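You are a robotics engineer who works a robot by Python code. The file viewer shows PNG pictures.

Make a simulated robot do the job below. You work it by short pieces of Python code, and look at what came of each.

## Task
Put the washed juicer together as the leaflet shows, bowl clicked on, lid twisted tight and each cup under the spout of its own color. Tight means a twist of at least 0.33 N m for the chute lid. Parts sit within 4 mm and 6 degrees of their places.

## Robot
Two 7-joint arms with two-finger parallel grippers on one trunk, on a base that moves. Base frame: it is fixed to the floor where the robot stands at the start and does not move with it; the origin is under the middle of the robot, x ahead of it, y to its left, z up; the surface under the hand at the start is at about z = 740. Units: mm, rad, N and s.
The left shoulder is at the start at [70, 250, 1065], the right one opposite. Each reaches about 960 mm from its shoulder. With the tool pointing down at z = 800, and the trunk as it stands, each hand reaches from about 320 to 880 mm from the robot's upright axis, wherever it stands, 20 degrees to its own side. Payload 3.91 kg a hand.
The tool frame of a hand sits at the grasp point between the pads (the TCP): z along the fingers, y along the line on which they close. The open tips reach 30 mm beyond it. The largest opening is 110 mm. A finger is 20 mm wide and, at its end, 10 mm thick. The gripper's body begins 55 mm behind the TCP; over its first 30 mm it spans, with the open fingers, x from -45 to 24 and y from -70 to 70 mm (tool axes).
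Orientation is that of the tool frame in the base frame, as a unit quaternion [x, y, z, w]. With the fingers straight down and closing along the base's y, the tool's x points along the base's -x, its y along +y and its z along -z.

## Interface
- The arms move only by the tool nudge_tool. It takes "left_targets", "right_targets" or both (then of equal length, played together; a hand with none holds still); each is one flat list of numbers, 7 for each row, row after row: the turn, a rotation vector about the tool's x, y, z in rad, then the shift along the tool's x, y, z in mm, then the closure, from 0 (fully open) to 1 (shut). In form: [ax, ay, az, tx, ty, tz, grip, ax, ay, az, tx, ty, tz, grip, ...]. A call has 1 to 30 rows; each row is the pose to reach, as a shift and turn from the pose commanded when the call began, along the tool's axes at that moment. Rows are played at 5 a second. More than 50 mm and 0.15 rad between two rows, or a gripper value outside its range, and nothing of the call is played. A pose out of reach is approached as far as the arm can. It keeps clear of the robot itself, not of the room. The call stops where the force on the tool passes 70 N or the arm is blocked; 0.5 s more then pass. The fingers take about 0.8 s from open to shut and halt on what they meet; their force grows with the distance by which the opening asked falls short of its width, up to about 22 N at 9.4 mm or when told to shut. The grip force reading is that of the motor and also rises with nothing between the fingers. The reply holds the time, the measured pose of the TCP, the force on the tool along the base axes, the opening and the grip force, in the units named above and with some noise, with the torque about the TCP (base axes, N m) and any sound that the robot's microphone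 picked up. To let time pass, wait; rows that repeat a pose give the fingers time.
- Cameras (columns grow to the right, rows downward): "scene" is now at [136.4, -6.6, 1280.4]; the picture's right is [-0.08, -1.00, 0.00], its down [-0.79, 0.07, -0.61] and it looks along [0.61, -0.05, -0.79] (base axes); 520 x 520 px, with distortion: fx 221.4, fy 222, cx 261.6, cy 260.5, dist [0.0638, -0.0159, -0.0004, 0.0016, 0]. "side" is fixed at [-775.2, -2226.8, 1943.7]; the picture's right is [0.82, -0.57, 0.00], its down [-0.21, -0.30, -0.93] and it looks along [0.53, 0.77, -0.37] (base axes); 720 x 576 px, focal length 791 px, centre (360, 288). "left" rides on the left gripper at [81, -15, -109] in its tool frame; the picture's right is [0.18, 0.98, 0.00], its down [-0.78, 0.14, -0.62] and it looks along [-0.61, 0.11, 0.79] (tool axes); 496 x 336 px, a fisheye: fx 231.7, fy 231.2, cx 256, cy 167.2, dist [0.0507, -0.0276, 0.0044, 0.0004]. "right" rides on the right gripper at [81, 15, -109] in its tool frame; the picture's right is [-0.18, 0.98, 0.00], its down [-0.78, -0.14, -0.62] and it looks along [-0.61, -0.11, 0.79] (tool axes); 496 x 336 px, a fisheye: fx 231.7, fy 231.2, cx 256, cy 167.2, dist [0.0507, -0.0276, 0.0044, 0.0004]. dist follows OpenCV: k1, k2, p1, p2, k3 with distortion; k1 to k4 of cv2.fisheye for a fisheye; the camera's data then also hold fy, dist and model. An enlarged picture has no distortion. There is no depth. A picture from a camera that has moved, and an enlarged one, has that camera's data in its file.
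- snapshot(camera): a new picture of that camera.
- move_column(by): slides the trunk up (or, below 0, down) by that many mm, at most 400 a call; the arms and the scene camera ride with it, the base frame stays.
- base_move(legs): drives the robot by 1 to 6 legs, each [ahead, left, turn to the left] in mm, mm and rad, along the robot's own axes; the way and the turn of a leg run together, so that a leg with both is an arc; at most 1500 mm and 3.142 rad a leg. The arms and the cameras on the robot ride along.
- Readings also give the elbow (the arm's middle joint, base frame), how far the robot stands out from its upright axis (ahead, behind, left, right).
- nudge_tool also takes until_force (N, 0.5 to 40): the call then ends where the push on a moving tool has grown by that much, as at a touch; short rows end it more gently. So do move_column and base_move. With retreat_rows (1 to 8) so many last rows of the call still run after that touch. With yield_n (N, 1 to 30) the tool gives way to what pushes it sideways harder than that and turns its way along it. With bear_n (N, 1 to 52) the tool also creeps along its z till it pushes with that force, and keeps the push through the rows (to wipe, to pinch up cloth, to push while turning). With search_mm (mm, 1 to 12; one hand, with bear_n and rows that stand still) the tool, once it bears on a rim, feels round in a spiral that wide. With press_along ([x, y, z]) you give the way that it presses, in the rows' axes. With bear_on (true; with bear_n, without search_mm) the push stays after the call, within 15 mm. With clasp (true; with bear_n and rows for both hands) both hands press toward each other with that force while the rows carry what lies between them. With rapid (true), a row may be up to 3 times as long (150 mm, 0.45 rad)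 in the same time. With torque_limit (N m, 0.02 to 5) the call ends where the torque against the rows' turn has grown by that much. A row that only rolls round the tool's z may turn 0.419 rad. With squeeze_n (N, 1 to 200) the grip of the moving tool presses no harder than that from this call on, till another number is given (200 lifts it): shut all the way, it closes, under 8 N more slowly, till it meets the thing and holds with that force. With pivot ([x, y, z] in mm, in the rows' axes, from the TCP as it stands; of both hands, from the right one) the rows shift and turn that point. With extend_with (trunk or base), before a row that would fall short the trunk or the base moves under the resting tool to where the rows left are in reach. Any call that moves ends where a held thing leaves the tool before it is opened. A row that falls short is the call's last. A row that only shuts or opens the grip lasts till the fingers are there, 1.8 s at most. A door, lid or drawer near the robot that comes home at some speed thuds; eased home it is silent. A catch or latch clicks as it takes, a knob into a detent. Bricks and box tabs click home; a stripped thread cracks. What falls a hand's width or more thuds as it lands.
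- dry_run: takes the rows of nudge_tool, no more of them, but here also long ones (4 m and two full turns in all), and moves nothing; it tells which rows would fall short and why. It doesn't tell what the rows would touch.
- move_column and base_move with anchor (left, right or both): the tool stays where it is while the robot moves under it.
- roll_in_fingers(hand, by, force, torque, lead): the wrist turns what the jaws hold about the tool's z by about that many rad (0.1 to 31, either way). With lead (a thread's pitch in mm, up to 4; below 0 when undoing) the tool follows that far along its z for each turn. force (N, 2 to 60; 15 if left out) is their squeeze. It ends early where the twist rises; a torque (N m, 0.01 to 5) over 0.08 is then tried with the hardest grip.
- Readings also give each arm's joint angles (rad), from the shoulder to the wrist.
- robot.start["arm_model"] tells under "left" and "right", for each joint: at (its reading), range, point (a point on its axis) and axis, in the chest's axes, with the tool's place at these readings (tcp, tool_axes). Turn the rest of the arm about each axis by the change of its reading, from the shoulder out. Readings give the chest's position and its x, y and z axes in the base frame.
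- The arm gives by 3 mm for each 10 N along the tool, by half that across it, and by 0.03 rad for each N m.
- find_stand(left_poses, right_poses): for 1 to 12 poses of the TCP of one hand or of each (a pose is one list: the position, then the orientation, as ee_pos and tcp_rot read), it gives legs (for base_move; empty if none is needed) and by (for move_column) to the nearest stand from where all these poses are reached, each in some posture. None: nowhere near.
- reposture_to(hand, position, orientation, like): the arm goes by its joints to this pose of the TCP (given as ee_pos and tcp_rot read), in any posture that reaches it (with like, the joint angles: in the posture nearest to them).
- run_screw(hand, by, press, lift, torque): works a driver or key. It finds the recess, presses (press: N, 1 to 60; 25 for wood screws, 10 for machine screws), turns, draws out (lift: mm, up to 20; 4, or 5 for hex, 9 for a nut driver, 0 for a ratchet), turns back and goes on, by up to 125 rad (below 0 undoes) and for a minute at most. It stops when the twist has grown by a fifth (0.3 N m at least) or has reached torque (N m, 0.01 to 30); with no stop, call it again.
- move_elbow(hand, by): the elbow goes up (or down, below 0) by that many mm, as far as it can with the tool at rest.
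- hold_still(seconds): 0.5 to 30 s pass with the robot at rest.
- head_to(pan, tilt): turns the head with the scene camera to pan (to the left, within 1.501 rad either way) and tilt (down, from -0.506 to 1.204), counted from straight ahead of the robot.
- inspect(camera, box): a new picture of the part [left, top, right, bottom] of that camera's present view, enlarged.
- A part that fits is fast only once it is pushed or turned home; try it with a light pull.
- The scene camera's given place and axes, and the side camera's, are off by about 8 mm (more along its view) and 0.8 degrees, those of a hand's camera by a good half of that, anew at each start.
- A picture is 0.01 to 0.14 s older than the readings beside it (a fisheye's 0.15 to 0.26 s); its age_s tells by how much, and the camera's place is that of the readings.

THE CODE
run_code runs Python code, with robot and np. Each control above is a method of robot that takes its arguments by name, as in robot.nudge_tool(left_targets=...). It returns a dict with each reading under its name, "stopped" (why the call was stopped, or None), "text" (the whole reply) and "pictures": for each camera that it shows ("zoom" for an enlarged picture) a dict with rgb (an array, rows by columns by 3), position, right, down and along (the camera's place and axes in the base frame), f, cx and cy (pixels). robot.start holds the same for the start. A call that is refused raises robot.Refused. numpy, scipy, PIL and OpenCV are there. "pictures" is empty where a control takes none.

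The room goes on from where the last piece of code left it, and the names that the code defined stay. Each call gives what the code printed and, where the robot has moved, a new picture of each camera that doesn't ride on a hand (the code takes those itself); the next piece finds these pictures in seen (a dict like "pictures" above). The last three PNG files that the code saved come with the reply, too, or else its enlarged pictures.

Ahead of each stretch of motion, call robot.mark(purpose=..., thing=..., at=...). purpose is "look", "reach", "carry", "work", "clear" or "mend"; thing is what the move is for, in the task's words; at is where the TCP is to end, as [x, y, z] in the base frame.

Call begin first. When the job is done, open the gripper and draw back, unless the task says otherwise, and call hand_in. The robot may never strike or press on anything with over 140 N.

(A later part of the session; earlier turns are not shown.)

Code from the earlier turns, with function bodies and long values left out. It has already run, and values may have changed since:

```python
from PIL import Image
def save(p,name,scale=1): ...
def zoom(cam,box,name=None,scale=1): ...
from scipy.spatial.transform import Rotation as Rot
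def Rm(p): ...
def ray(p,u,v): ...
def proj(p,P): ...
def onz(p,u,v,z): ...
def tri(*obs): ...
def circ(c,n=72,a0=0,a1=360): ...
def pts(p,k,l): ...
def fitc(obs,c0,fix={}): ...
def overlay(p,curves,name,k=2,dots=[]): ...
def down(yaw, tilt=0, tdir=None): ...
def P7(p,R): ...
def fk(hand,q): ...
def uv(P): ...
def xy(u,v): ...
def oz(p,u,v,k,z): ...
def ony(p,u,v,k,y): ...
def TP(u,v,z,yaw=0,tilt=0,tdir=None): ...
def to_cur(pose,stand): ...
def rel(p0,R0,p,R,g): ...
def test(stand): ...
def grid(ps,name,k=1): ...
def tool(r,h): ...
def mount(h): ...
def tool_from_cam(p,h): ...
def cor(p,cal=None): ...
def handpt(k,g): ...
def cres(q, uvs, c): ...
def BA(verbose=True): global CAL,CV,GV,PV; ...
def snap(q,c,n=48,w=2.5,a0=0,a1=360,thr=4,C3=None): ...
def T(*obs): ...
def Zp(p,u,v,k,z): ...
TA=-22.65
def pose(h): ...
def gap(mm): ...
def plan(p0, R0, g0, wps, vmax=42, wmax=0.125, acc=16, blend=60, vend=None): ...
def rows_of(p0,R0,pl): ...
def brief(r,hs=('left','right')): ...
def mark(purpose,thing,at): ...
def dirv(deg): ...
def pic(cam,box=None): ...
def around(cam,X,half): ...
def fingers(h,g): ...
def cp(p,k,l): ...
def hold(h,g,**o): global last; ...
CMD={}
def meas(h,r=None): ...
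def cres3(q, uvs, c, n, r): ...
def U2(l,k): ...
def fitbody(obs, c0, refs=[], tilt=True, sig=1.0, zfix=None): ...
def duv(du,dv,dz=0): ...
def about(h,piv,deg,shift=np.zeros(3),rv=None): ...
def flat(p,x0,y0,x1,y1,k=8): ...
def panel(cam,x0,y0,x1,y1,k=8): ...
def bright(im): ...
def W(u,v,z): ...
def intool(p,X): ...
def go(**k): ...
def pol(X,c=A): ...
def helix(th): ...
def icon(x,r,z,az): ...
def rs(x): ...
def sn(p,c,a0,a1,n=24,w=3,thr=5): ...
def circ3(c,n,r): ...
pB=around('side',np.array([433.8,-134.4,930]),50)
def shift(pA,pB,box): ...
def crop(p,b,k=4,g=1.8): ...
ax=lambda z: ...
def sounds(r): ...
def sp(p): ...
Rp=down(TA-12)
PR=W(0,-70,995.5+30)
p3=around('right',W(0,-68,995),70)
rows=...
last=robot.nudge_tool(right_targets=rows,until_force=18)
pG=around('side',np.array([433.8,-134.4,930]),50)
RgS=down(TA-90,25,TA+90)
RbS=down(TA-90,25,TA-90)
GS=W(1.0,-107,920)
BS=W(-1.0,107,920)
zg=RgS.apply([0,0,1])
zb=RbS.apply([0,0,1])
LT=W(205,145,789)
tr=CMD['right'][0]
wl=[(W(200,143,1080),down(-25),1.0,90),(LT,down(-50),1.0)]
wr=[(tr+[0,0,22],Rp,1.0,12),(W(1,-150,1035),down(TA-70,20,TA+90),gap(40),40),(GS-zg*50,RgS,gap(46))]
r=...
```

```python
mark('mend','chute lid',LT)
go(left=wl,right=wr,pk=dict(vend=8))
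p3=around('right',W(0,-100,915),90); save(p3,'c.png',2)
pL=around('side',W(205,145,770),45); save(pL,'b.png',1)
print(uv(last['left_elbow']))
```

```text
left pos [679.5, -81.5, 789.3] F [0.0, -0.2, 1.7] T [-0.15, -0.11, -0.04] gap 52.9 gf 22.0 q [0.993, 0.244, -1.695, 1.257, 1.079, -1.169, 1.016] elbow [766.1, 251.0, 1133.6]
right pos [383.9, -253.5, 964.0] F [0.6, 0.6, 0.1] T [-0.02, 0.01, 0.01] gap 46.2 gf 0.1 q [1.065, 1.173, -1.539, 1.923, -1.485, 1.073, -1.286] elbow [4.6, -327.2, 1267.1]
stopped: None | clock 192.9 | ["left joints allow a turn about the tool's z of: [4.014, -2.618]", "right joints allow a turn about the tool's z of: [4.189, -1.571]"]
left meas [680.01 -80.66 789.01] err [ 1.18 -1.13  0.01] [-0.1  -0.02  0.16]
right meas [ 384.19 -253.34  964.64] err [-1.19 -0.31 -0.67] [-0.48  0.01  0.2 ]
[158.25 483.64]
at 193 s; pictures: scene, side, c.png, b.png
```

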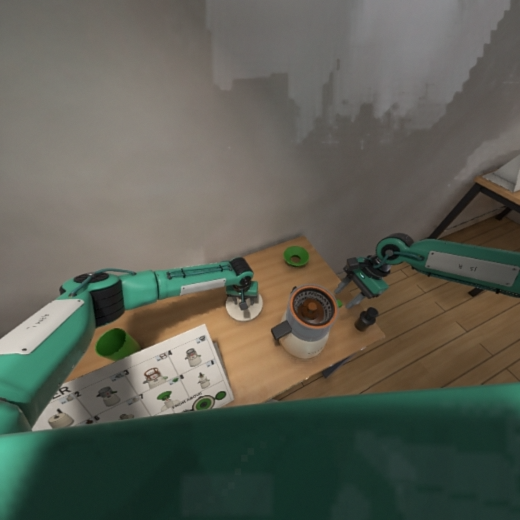

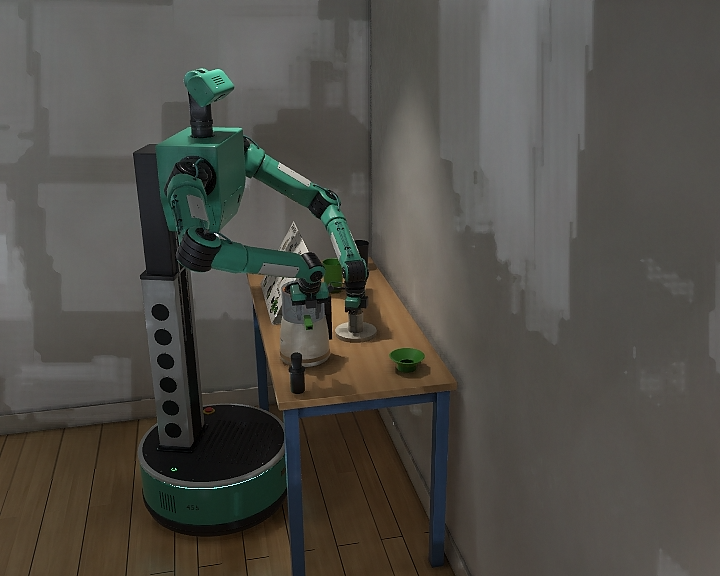

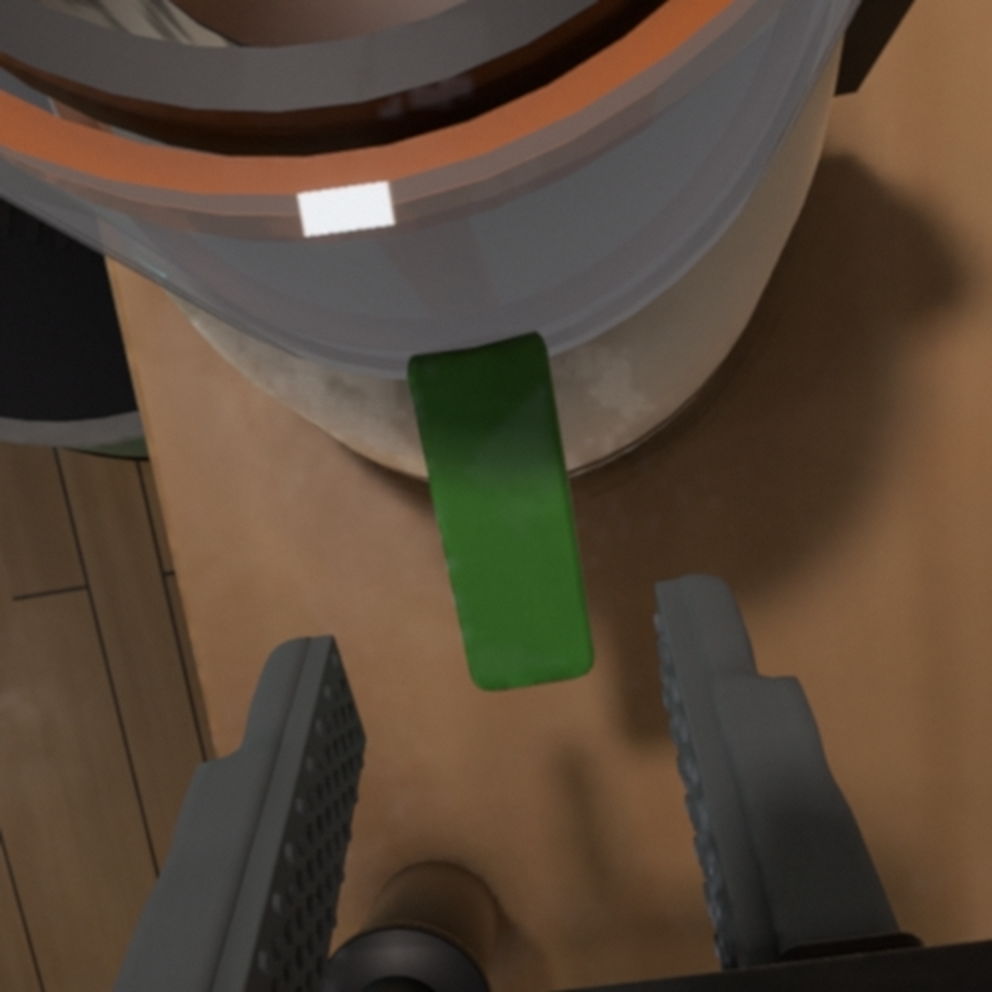

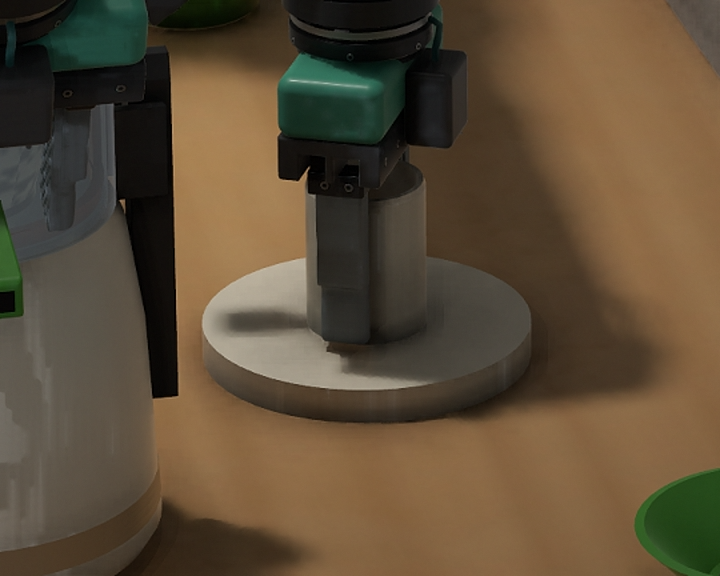

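```python
ms=[pose('left') for _ in range(5)]
LIDT=(np.mean([m[0] for m in ms],0),Rot.concatenate([m[1] for m in ms]).mean()); print(LIDT[0])
mark('mend','bowl',BS-zb*50)
go(left=[(CMD['left'][0]+[0,0,95],down(-55),gap(72),22),(W(70,145,1000),down(-92,15,TA-90),gap(60),60),(BS-zb*50,RbS,gap(56))],first={'left':gap(72)})
p4=around('left',W(0,100,915),80); save(p4,'d.png',2)
print(uv(last['left_elbow']))
```

```text
[680.52 -79.82 788.73]
left pos [482.5, -16.8, 966.2] F [-0.3, 0.8, -0.3] T [0.02, -0.01, 0.0] gap 55.6 gf 0.1 q [1.138, 0.374, -1.808, 2.122, 0.745, -1.112, 0.675] elbow [811.7, 278.2, 1185.1]
stopped: None | clock 196.7 | ["left joints allow a turn about the tool's z of: [4.887, -3.491]"]
left meas [482.   -16.13 965.4 ] err [-0.22 -0.36  0.08] [ 0.04 -0.02  0.04]
[189.86 526.31]
at 197 s; pictures: scene, side, d.png
```

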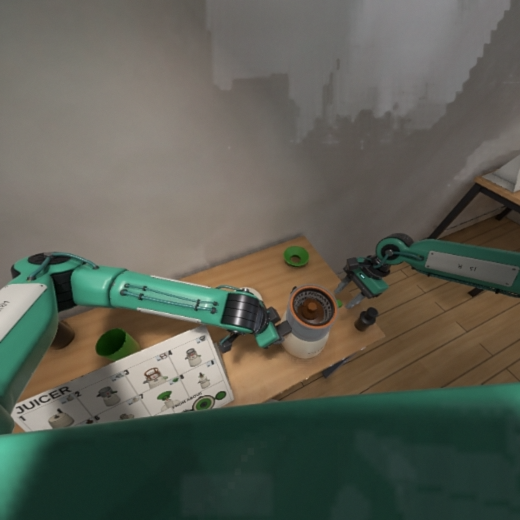

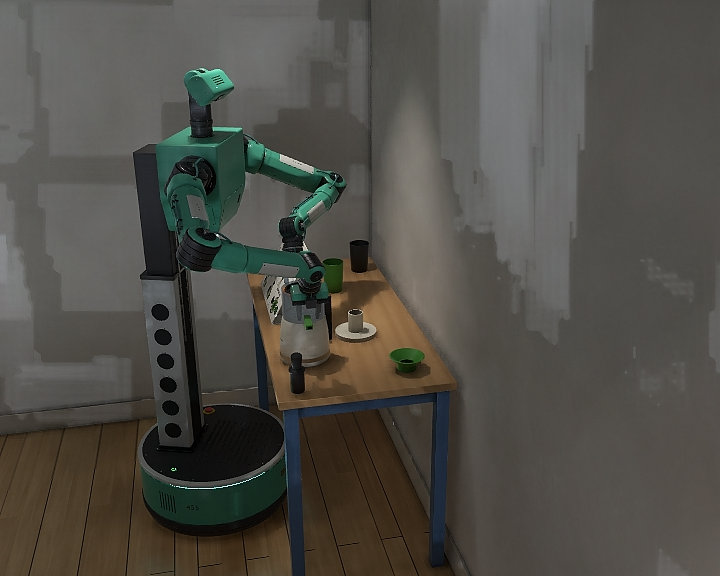

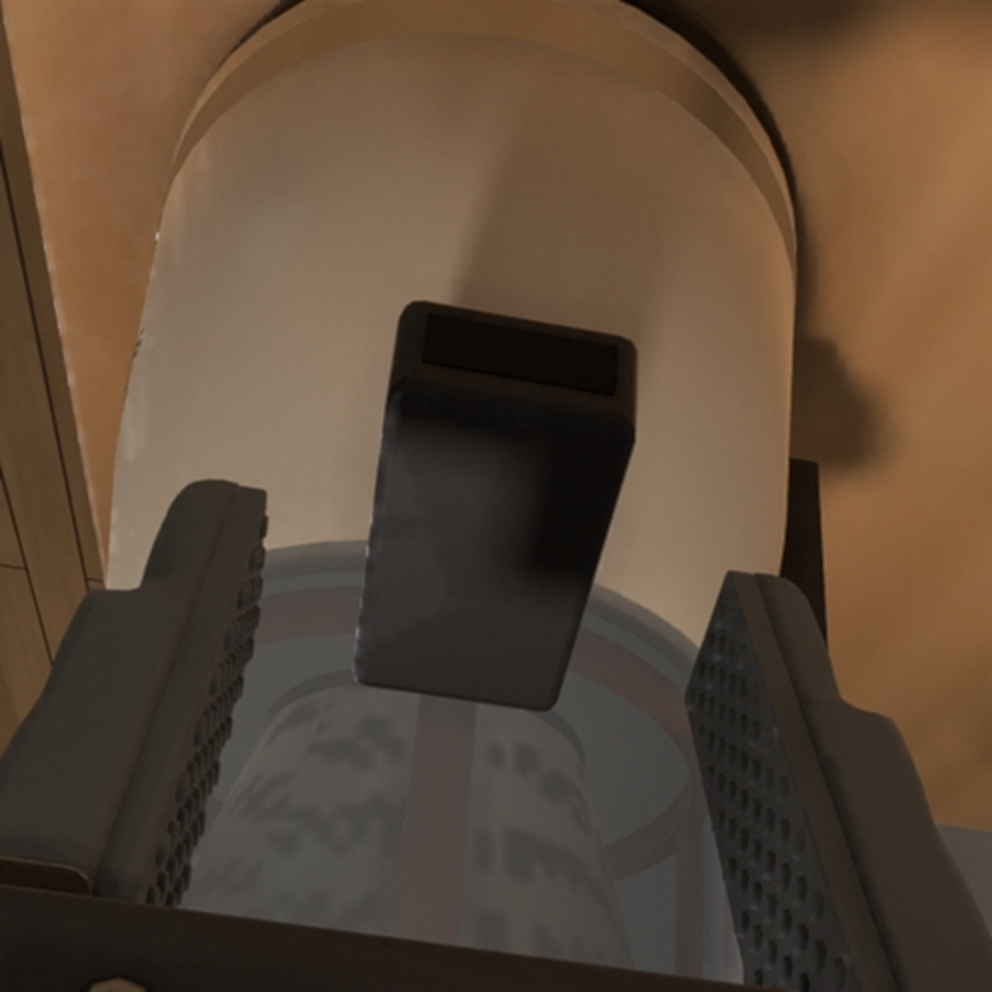

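```python
print('black')
for (a,b,z) in [(383,420,914),(634,440,914),(356,682,925),(555,710,925)]: X=Zp(p4,a,b,2,z); print(uv(X),z)
print('green')
for (a,b,z) in [(409,358,924),(543,333,924),(472,686,913),(594,668,913)]: X=Zp(p3,a,b,2,z); print(uv(X),z)
print(uv(meas('left')[0]),uv(meas('right')[0]),uv(CMD['left'][0]),uv(CMD['right'][0]))
```

```text
black
[-18.86 119.15] 914
[ 14.   123.89] 914
[-17.37  71.17] 925
[15.36 72.38] 925
green
[ -8.31 -68.78] 924
[ 12.63 -68.65] 924
[  -8.2  -121.94] 913
[  13.31 -121.89] 913
[ -1.07 127.71] [   0.13 -128.83] [ -1.02 127.98] [   0.66 -128.39]
at 197 s; pictures: none, as the robot has not moved
```

```python
GS=W(2.2,-107,920); BS=W(-1.7,107,920)
mark('mend','bowl',BS)
go(left=[(BS,RbS,gap(46))],right=[(GS,RgS,gap(36))],then={'left':1.0,'right':1.0})
pG=around('side',np.array([433.8,-134.4,930]),50); save(pG,'b.png',1); print(sp(pG))
pS=around('scene',np.array([433.8,-134.4,940]),60); save(pS,'a.png',2)
```

```text
left pos [474.8, -36.9, 919.9] F [1.8, 0.6, -0.5] T [-0.24, -0.02, 0.06] gap 34.0 gf 22.1 q [1.08, 0.316, -1.838, 1.995, 0.7, -1.054, 0.656] elbow [791.7, 264.8, 1164.2]
right pos [393.9, -235.6, 917.4] F [1.8, -2.8, 0.1] T [0.31, -0.1, 0.17] gap 21.7 gf 22.3 q [0.997, 1.105, -1.564, 1.878, -1.545, 1.0, -1.272] elbow [22.5, -329.1, 1243.9]
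stopped: None | clock 198.8 | ["left joints allow a turn about the tool's z of: [4.712, -3.491]", "right joints allow a turn about the tool's z of: [4.189, -1.745]", 'heard: snap']
left meas [474.91 -36.33 919.76] err [ 1.47 -1.33 -0.24] [0.24 0.06 0.31]
right meas [ 393.56 -235.01  918.44] err [-1.06 -1.01 -1.56] [-0.05  0.02  0.37]
(0.86, 0.04)
at 199 s; pictures: scene, side, b.png, a.png
```

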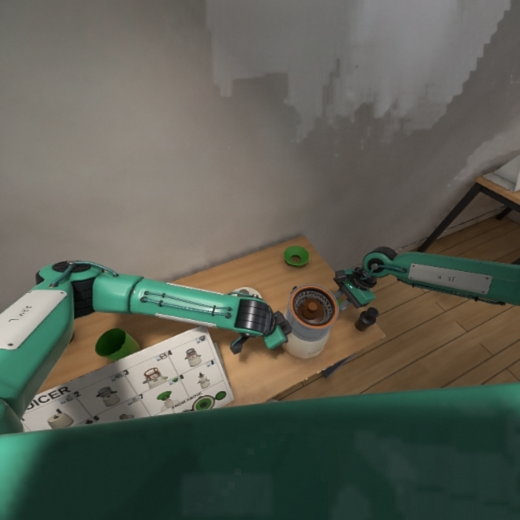

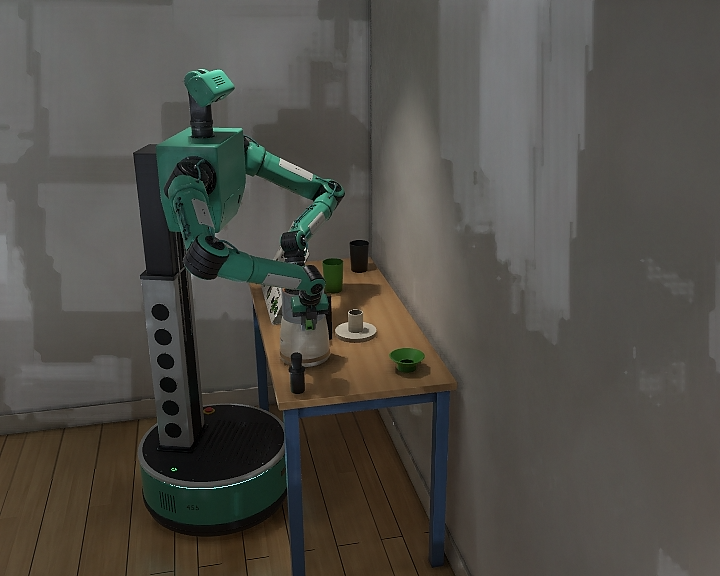

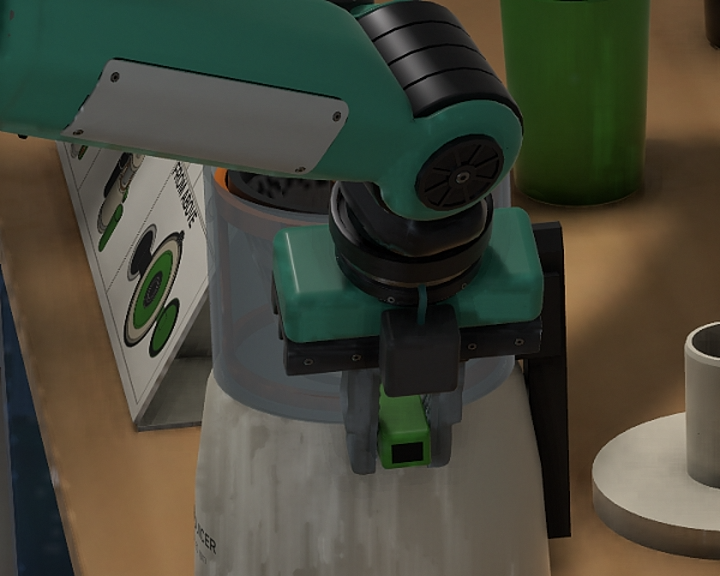

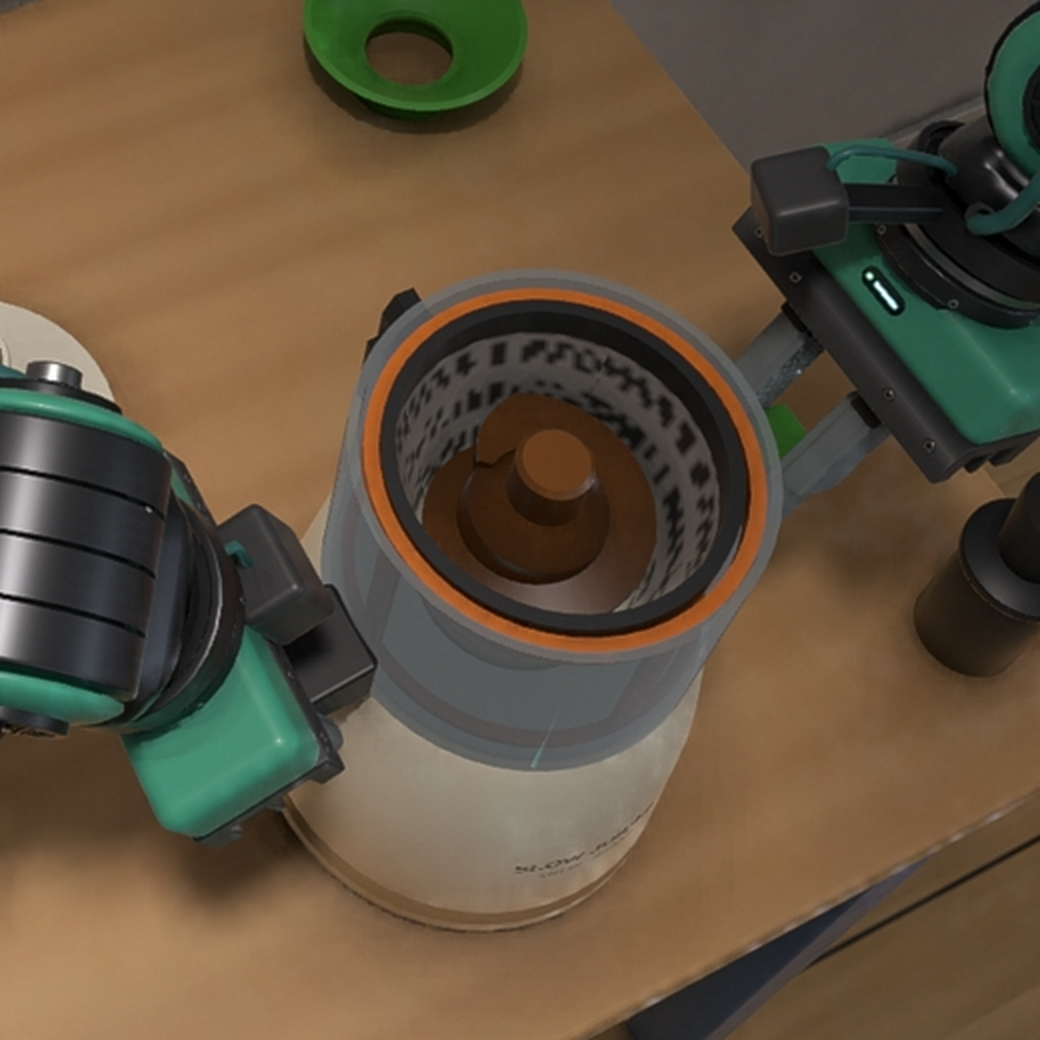

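```python
mark('work','bowl',BS+[0,0,2])
ul=CMD['left'][1].inv().apply([0,0,1.]); ur=CMD['right'][1].inv().apply([0,0,1.])
Lr=[];Rr=[]
for s in [1,1.9,1.9,1.9]:
    Lr+=[0,0,0,*[float(x) for x in ul*s],1.0]; Rr+=[0,0,0,*[float(x) for x in ur*s],1.0]
last=robot.nudge_tool(left_targets=Lr,right_targets=Rr)
brief(last)
pG=around('side',np.array([433.8,-134.4,930]),50); print(sp(pG)); save(pG,'b.png',1)
```

```text
left pos [475.2, -36.7, 921.1] F [2.7, -1.0, -2.0] T [-0.18, 0.1, 0.03] gap 34.0 gf 21.5 q [1.08, 0.318, -1.836, 1.998, 0.702, -1.056, 0.658] elbow [786.8, 263.4, 1166.4]
right pos [393.9, -235.0, 918.3] F [-3.1, -2.2, -2.4] T [0.1, -0.06, 0.15] gap 21.6 gf 22.1 q [0.998, 1.105, -1.564, 1.88, -1.545, 1.005, -1.269] elbow [24.4, -329.5, 1242.5]
stopped: None | clock 199.7 | ["left joints allow a turn about the tool's z of: [4.712, -3.491]", "right joints allow a turn about the tool's z of: [4.189, -1.745]", 'heard: pop']
(0.29, 1.57)
at 200 s; pictures: scene, side, b.png
```

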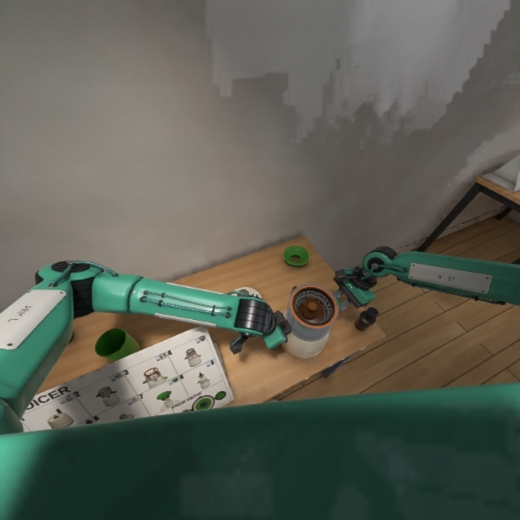

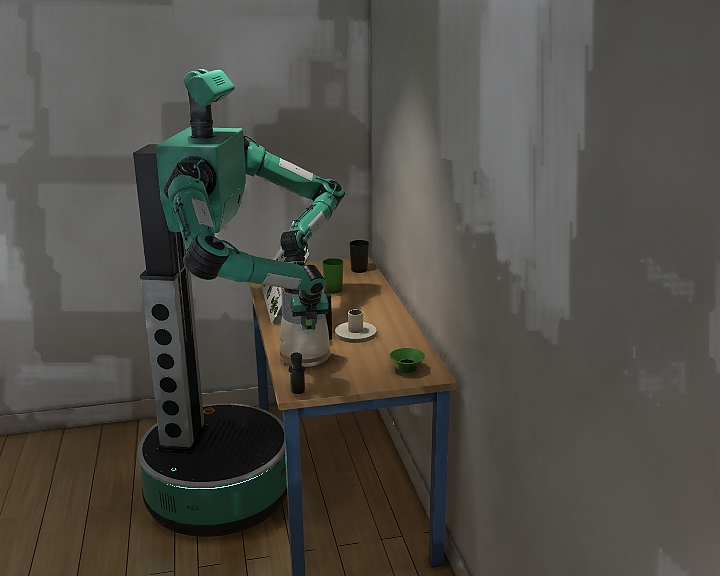

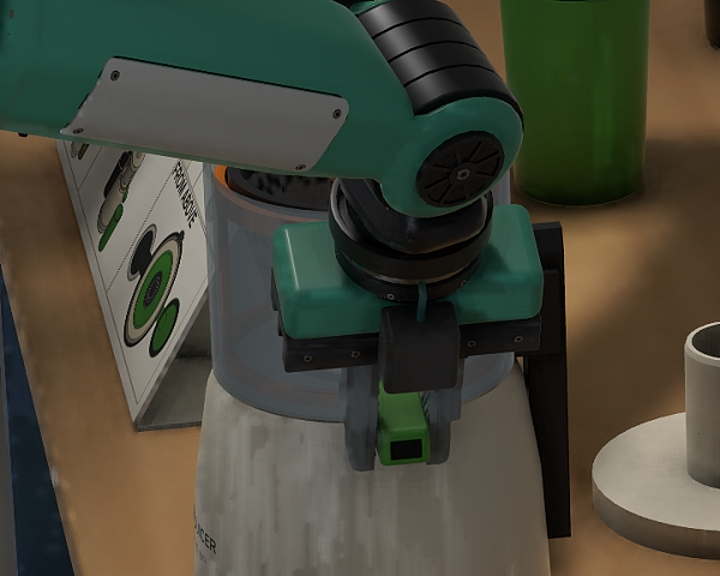

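```python
def both(ss,**o):
    global last
    Lr=[];Rr=[]
    for s in ss:
        Lr+=[0,0,0,*[float(x) for x in ul*s],1.0]; Rr+=[0,0,0,*[float(x) for x in ur*s],1.0]
    last=robot.nudge_tool(left_targets=Lr,right_targets=Rr,**o)
    s_=sp(around('side',np.array([433.8,-134.4,930]),50))
    print(last['left_wrist_force'],last['right_wrist_force'],'z',last['left_ee_pos'][2],last['right_ee_pos'][2],s_,sounds(last),last['clock'])
    return sounds(last)
mark('mend','bowl',BS+[0,0,17])
both([4,11,15])
mark('mend','bowl',BS)
s=both([-4,-10,-14])
for st_ in [1.5,1.5,1.5,1.5,1.5]:
    if s: break
    s=both([-st_])
save(pic('right'),'c.png',1)
```

```text
[3.7, -1.3, -3.1] [-4.2, -1.2, -4.6] z 934.8 933.3 (-0.56, 16.21) [] 200.7
[3.1, -3.1, -1.5] [-3.8, -0.2, -1.7] z 922.9 920.9 (0.19, 3.56) [] 201.7
[3.3, -3.2, -1.0] [-4.3, -1.7, -0.2] z 923.4 919.5 (0.33, 2.41) [] 202.2
[4.2, -2.5, 1.0] [-4.3, -3.4, 0.3] z 920.6 919.3 (0.22, 1.55) [] 202.6
[5.8, -2.1, 2.5] [-5.5, -4.3, 1.5] z 920.3 919.0 (-0.04, 1.24) ['heard: snap'] 203.0
at 203 s; pictures: scene, side, c.png
```

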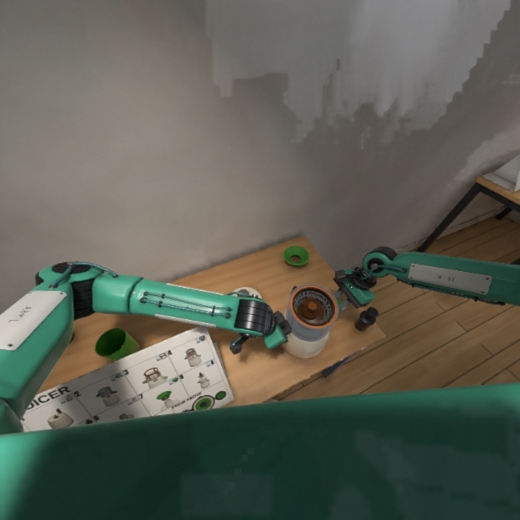

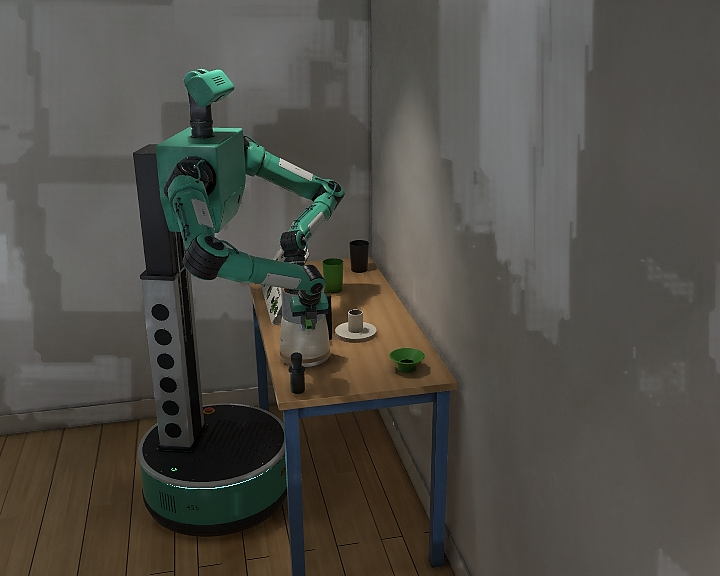

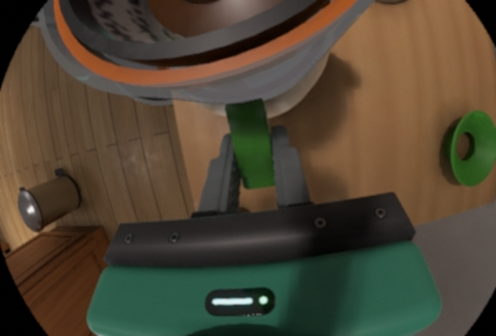

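```python
CMD['left']=meas('left'); CMD['right']=meas('right')
LG=np.array([680.4,-80.1,791.0]); RLG=down(-50)
HOP=np.array([663.2,-398.5,786.])
wl=[(BS-zb*55,RbS,gap(58),25),(W(90,148,985),down(-88,12,TA-90),gap(68),60),(LG+[0,0,100],RLG,gap(72),30),(LG,RLG,gap(72))]
wr=[(GS-zg*60,RgS,gap(42),30),(W(150,-185,1010),down(-100,10,TA+90),gap(20),70),(HOP+[-15,0,200],down(-85),gap(8))]
mark('reach','chute lid',LG)
go(left=wl,right=wr,first={'left':gap(54),'right':gap(42)})
pG=around('side',np.array([433.8,-134.4,930]),50); print(sp(pG)); save(pG,'b.png',1)
p4=pic('left'); save(p4,'d.png',2)
```

```text
left pos [679.6, -78.2, 788.2] F [-0.8, 0.5, -0.2] T [-0.01, -0.02, 0.04] gap 71.8 gf 0.1 q [0.99, 0.251, -1.686, 1.269, 1.079, -1.178, 1.007] elbow [767.4, 250.2, 1130.1]
right pos [649.4, -399.0, 983.5] F [0.0, 1.0, 0.7] T [0.0, -0.02, 0.0] gap 8.5 gf 0.0 q [1.314, 0.457, -1.557, 1.011, -1.714, 1.361, -1.826] elbow [292.3, -316.8, 1254.3]
stopped: None | clock 208.2 | ["left joints allow a turn about the tool's z of: [4.014, -2.618]", "right joints allow a turn about the tool's z of: [4.887, -1.047]", 'heard: pop']
left meas [679.47 -78.3  788.17] err [-0.93  1.8  -2.83] [ 0.07  0.35 -0.28]
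right meas [ 648.78 -398.87  984.53] err [ 0.58 -0.37 -1.47] [ 0.19 -0.04 -0.07]
(0.06, 1.34)
at 208 s; pictures: scene, side, b.png, d.png
```

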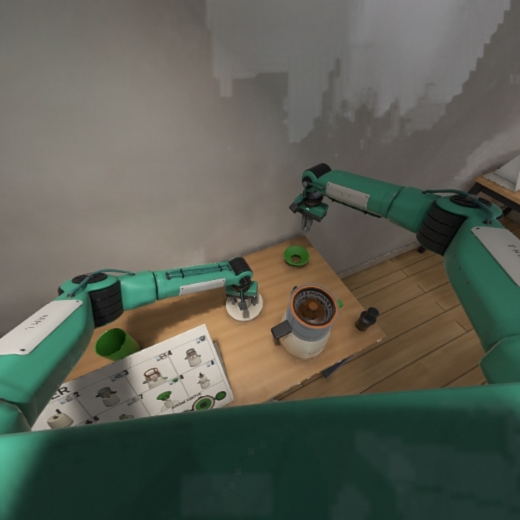

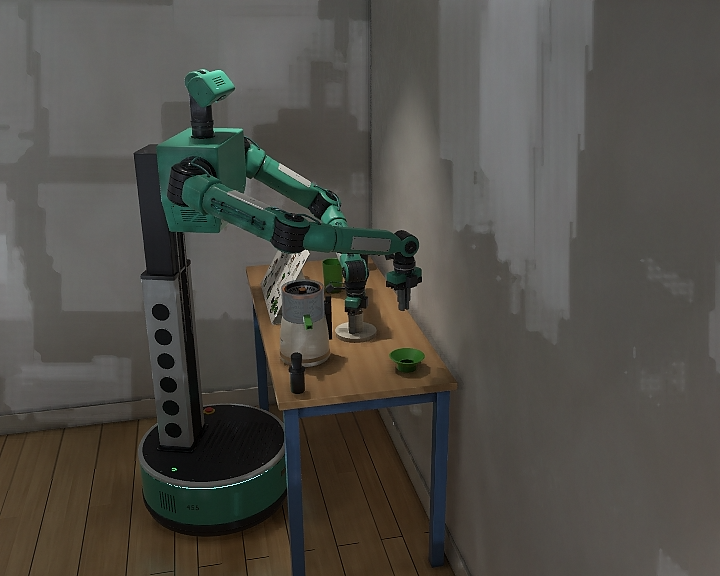

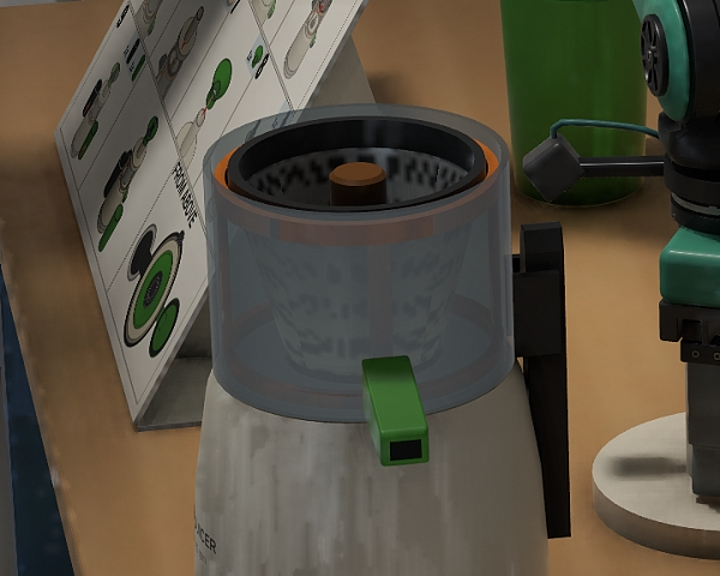

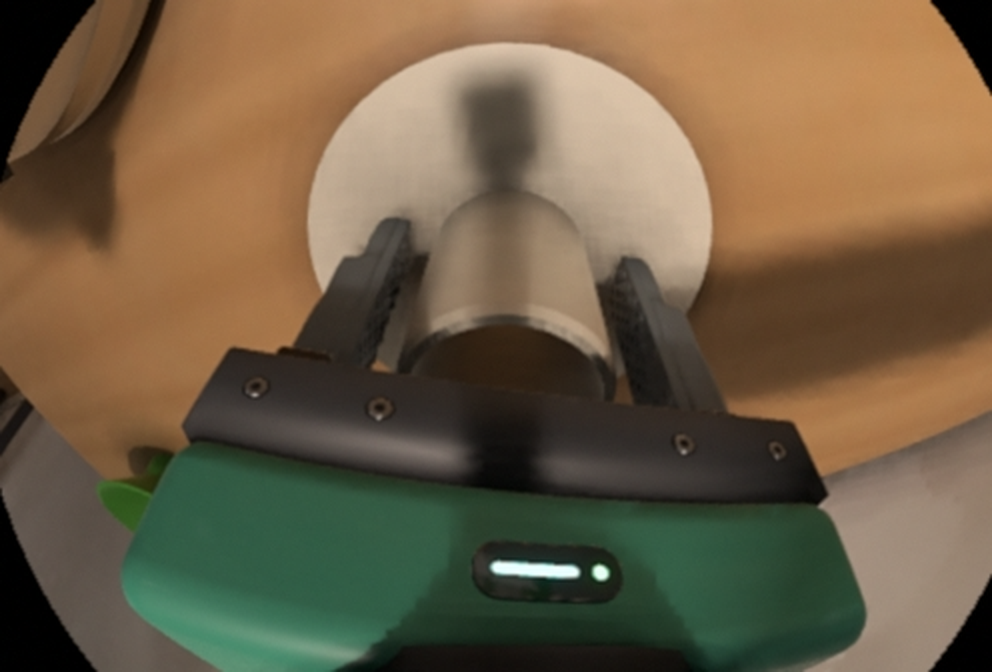

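```python
pH=around('side',np.array([433.8,-134.4,930]),50)
pS2=around('scene',np.array([433.8,-134.4,940]),45); save(pS2,'a.png',2)
for n,b in dict(spout=(384,438,427,466),spoutroot=(358,352,415,385),fork=(512,268,566,290),forkb=(512,345,566,368),botL=(215,375,290,425),botF=(290,405,360,430),botR=(440,375,510,420),base=(190,470,260,550),post=(522,218,570,250)).items(): print(n,shift(pB,pH,b))
rows=[np.hstack([crop(q,(195,335,375,435),3),crop(q,(410,335,590,435),3)]) for q in (pB,pH)]
Image.fromarray(np.vstack(rows)).save('b.png')
p3=pic('right'); save(p3,'c.png',2)
```

```text
spout (np.float32(0.12), np.float32(-2.67), 0.971)
spoutroot (np.float32(-0.09), np.float32(-3.05), 0.868)
fork (np.float32(-0.68), np.float32(-6.81), 0.841)
forkb (np.float32(-0.44), np.float32(-2.4), 0.923)
botL (np.float32(0.18), np.float32(-0.97), 0.96)
botF (np.float32(2.26), np.float32(-0.1), 0.926)
botR (np.float32(-0.45), np.float32(-0.17), 0.939)
base (np.float32(-0.11), np.float32(0.14), 0.934)
post (np.float32(-0.09), np.float32(0.82), 0.776)
at 208 s; pictures: a.png, b.png, c.png
```

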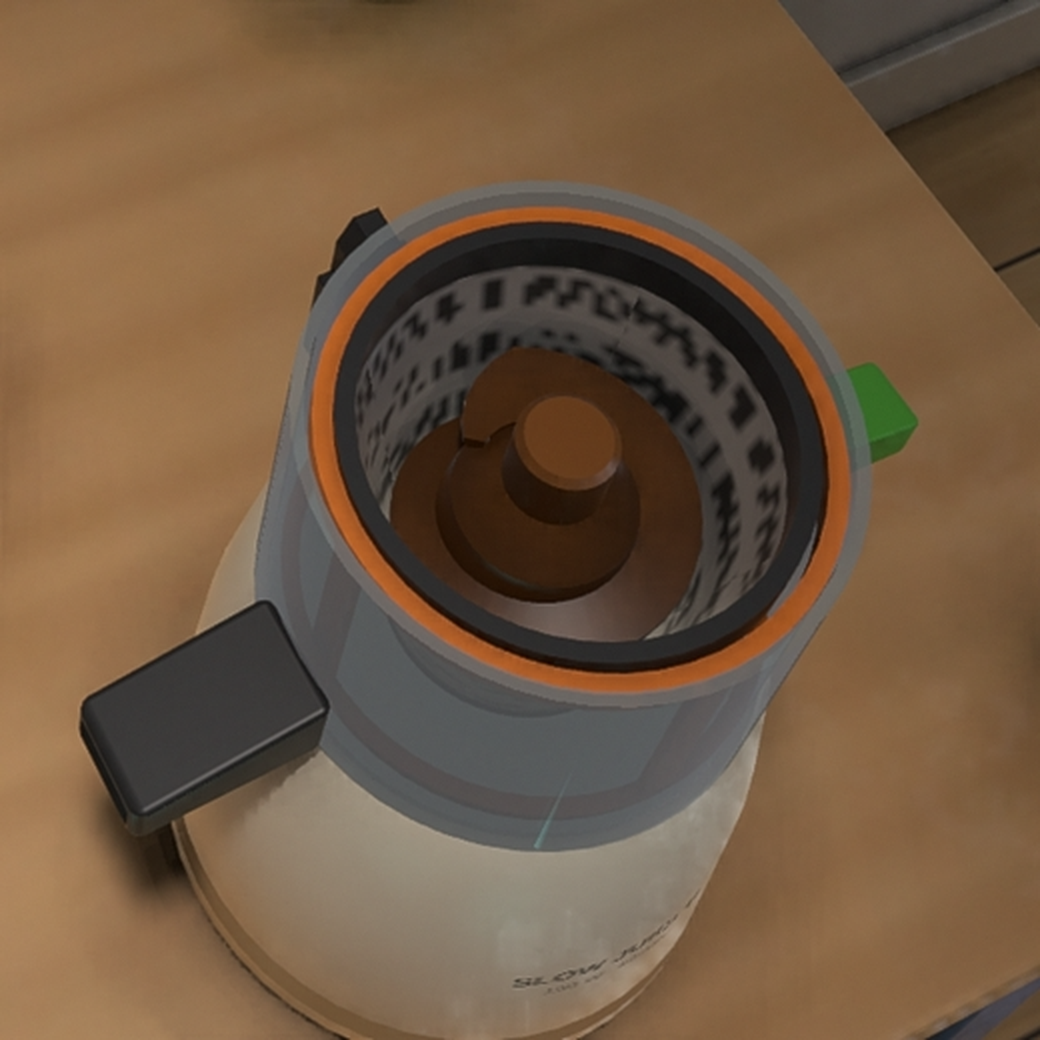

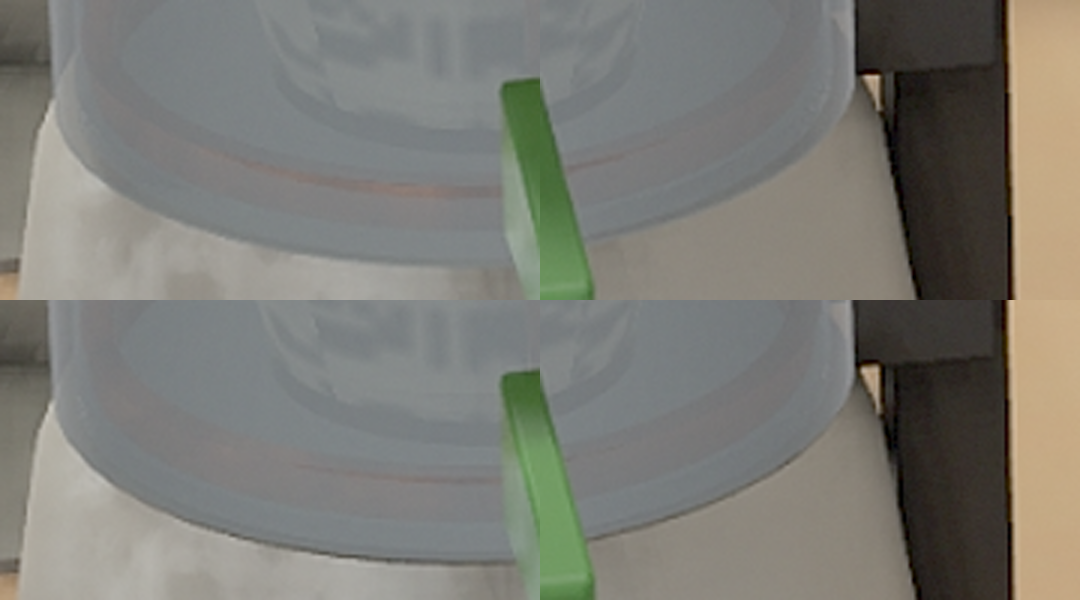

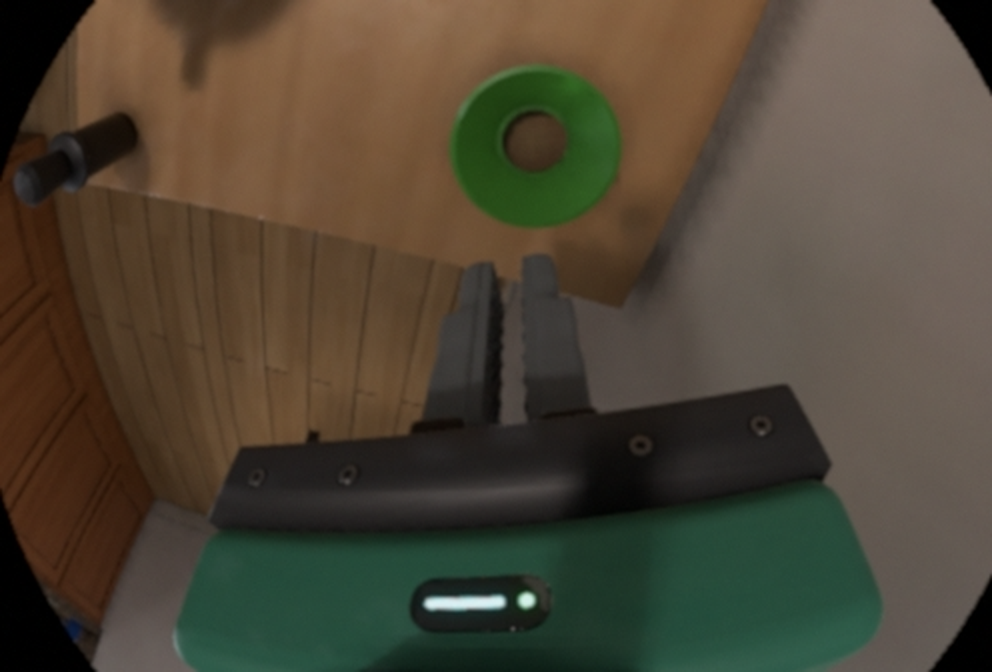

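```python
mark('reach','chute lid',LG)
go(left=[(np.array([680.4,-79.8,790.0]),RLG,gap(62))],then={'left':1.0},opts=dict(squeeze_n=8))
PR=W(30,-62,995.5+30); Rp=down(-85)
LH=W(75,150,1075)
mark('mend','bowl',PR)
go(left=[(CMD['left'][0]+[0,0,250],down(-45),1.0,110),(LH,down(-30),1.0)],right=[(W(110,-110,1065),Rp,gap(8),60),(PR+[0,0,28],Rp,gap(8),14),(PR+[0,0,8],Rp,gap(8))],pk=dict(vmax=36,acc=12))
pH=around('side',np.array([433.8,-134.4,930]),50); print(sp(pH)); save(pH,'b.png')
p3=around('right',W(30,-62,995),70); save(p3,'c.png',1)
```

```text
left pos [679.6, -78.7, 788.4] F [0.3, 0.3, 0.6] T [-0.05, -0.07, 0.03] gap 53.0 gf 7.2 q [0.99, 0.25, -1.686, 1.267, 1.075, -1.182, 1.011] elbow [767.4, 250.2, 1130.1]
stopped: None | clock 210.4 | ["left joints allow a turn about the tool's z of: [4.014, -2.618]"]
left meas [679.85 -78.51 788.65] err [-0.55  1.29 -1.35] [ 0.06  0.16 -0.2 ]
left pos [560.7, -26.2, 1072.8] F [0.1, 0.3, -1.7] T [0.0, 0.02, 0.02] gap 53.0 gf 7.0 q [1.269, 0.316, -1.497, 2.002, 1.293, -1.669, 1.873] elbow [812.3, 242.8, 1236.2]
right pos [437.8, -204.5, 1032.2] F [-0.7, 0.4, -0.7] T [0.03, -0.01, 0.0] gap 8.5 gf 0.1 q [1.295, 0.949, -1.613, 2.143, -1.854, 1.433, -1.175] elbow [103.0, -351.5, 1278.4]
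stopped: None | clock 213.4 | ["left joints allow a turn about the tool's z of: [4.887, -1.222]", "right joints allow a turn about the tool's z of: [4.189, -1.745]"]
left meas [ 560.12  -25.8  1072.46] err [-0.66 -0.95 -2.54] [-0.05 -0.12  0.04]
right meas [ 437.06 -204.26 1032.98] err [-0.55 -1.09 -0.52] [ 0.15 -0.1  -0.1 ]
(0.06, 1.34)
at 213 s; pictures: scene, side, b.png, c.png
```

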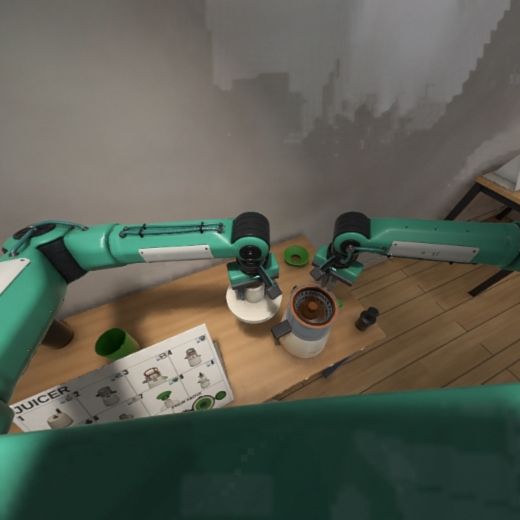

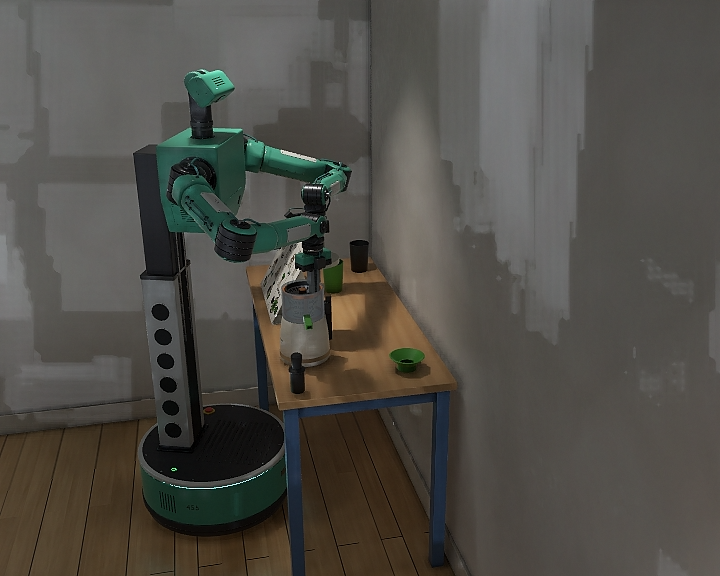

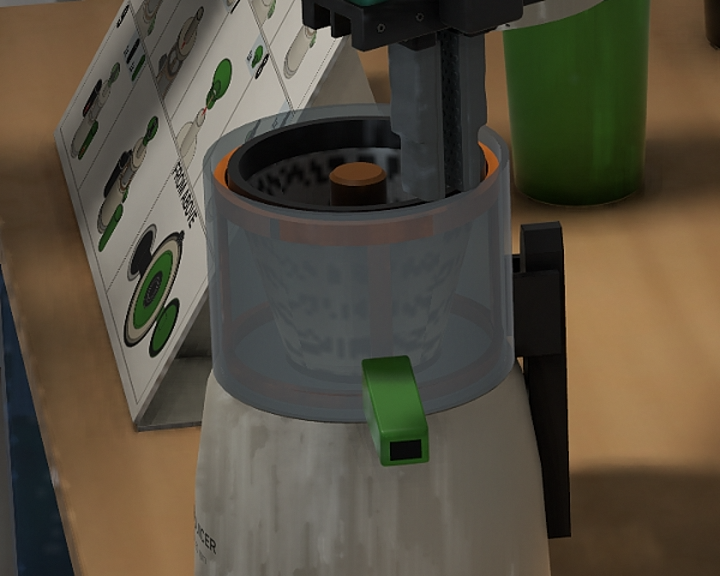

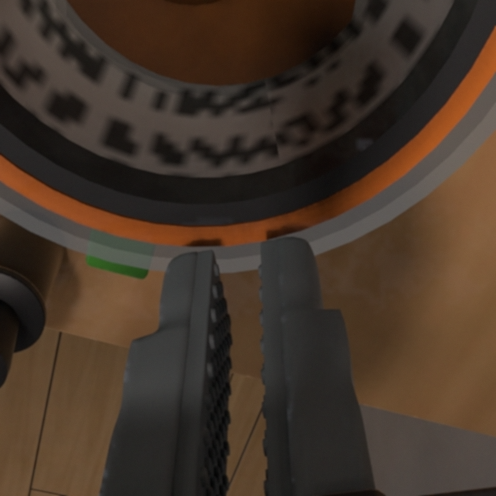

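```python
mark('work','bowl',PR)
rows=[]
for s in [3.5,6,8.5,11,13.5,16,18.5,21,23.5]: rows+=[0,0,0,0,0,float(s),gap(8)]
last=robot.nudge_tool(right_targets=rows,until_force=24)
brief(last,['right'])
pH=around('side',np.array([433.8,-134.4,930]),50); save(pH,'b.png',1); print(sp(pH))
for n,b in dict(spoutroot=(358,352,415,385),forkb=(512,345,566,368)).items(): print(n,shift(pB,pH,b))
CMD['right']=meas('right'); print(CMD['right'][0])
```

```text
right pos [438.5, -204.2, 1024.6] F [0.8, -0.6, 2.4] T [0.02, 0.04, 0.04] gap 8.3 gf 0.0 q [1.281, 0.944, -1.614, 2.136, -1.868, 1.426, -1.175] elbow [102.0, -354.2, 1273.2]
stopped: stopped in row 8 (right hand): the force on the tool changed by as much as was asked; the commanded pose now lies on the row's line, as far along as the tool got | clock 215.5 | ["right joints allow a turn about the tool's z of: [4.189, -1.745]", "stopped in row 8 (right hand): the force on the tool changed by as much as was asked; the commanded pose now lies on the row's line, as far along as the tool got"]
(-0.31, 0.1)
spoutroot (np.float32(-0.42), np.float32(-0.66), 0.854)
forkb (np.float32(-0.21), np.float32(-0.11), 0.988)
[ 438.09 -203.06 1025.88]
at 216 s; pictures: scene, side, b.png
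```

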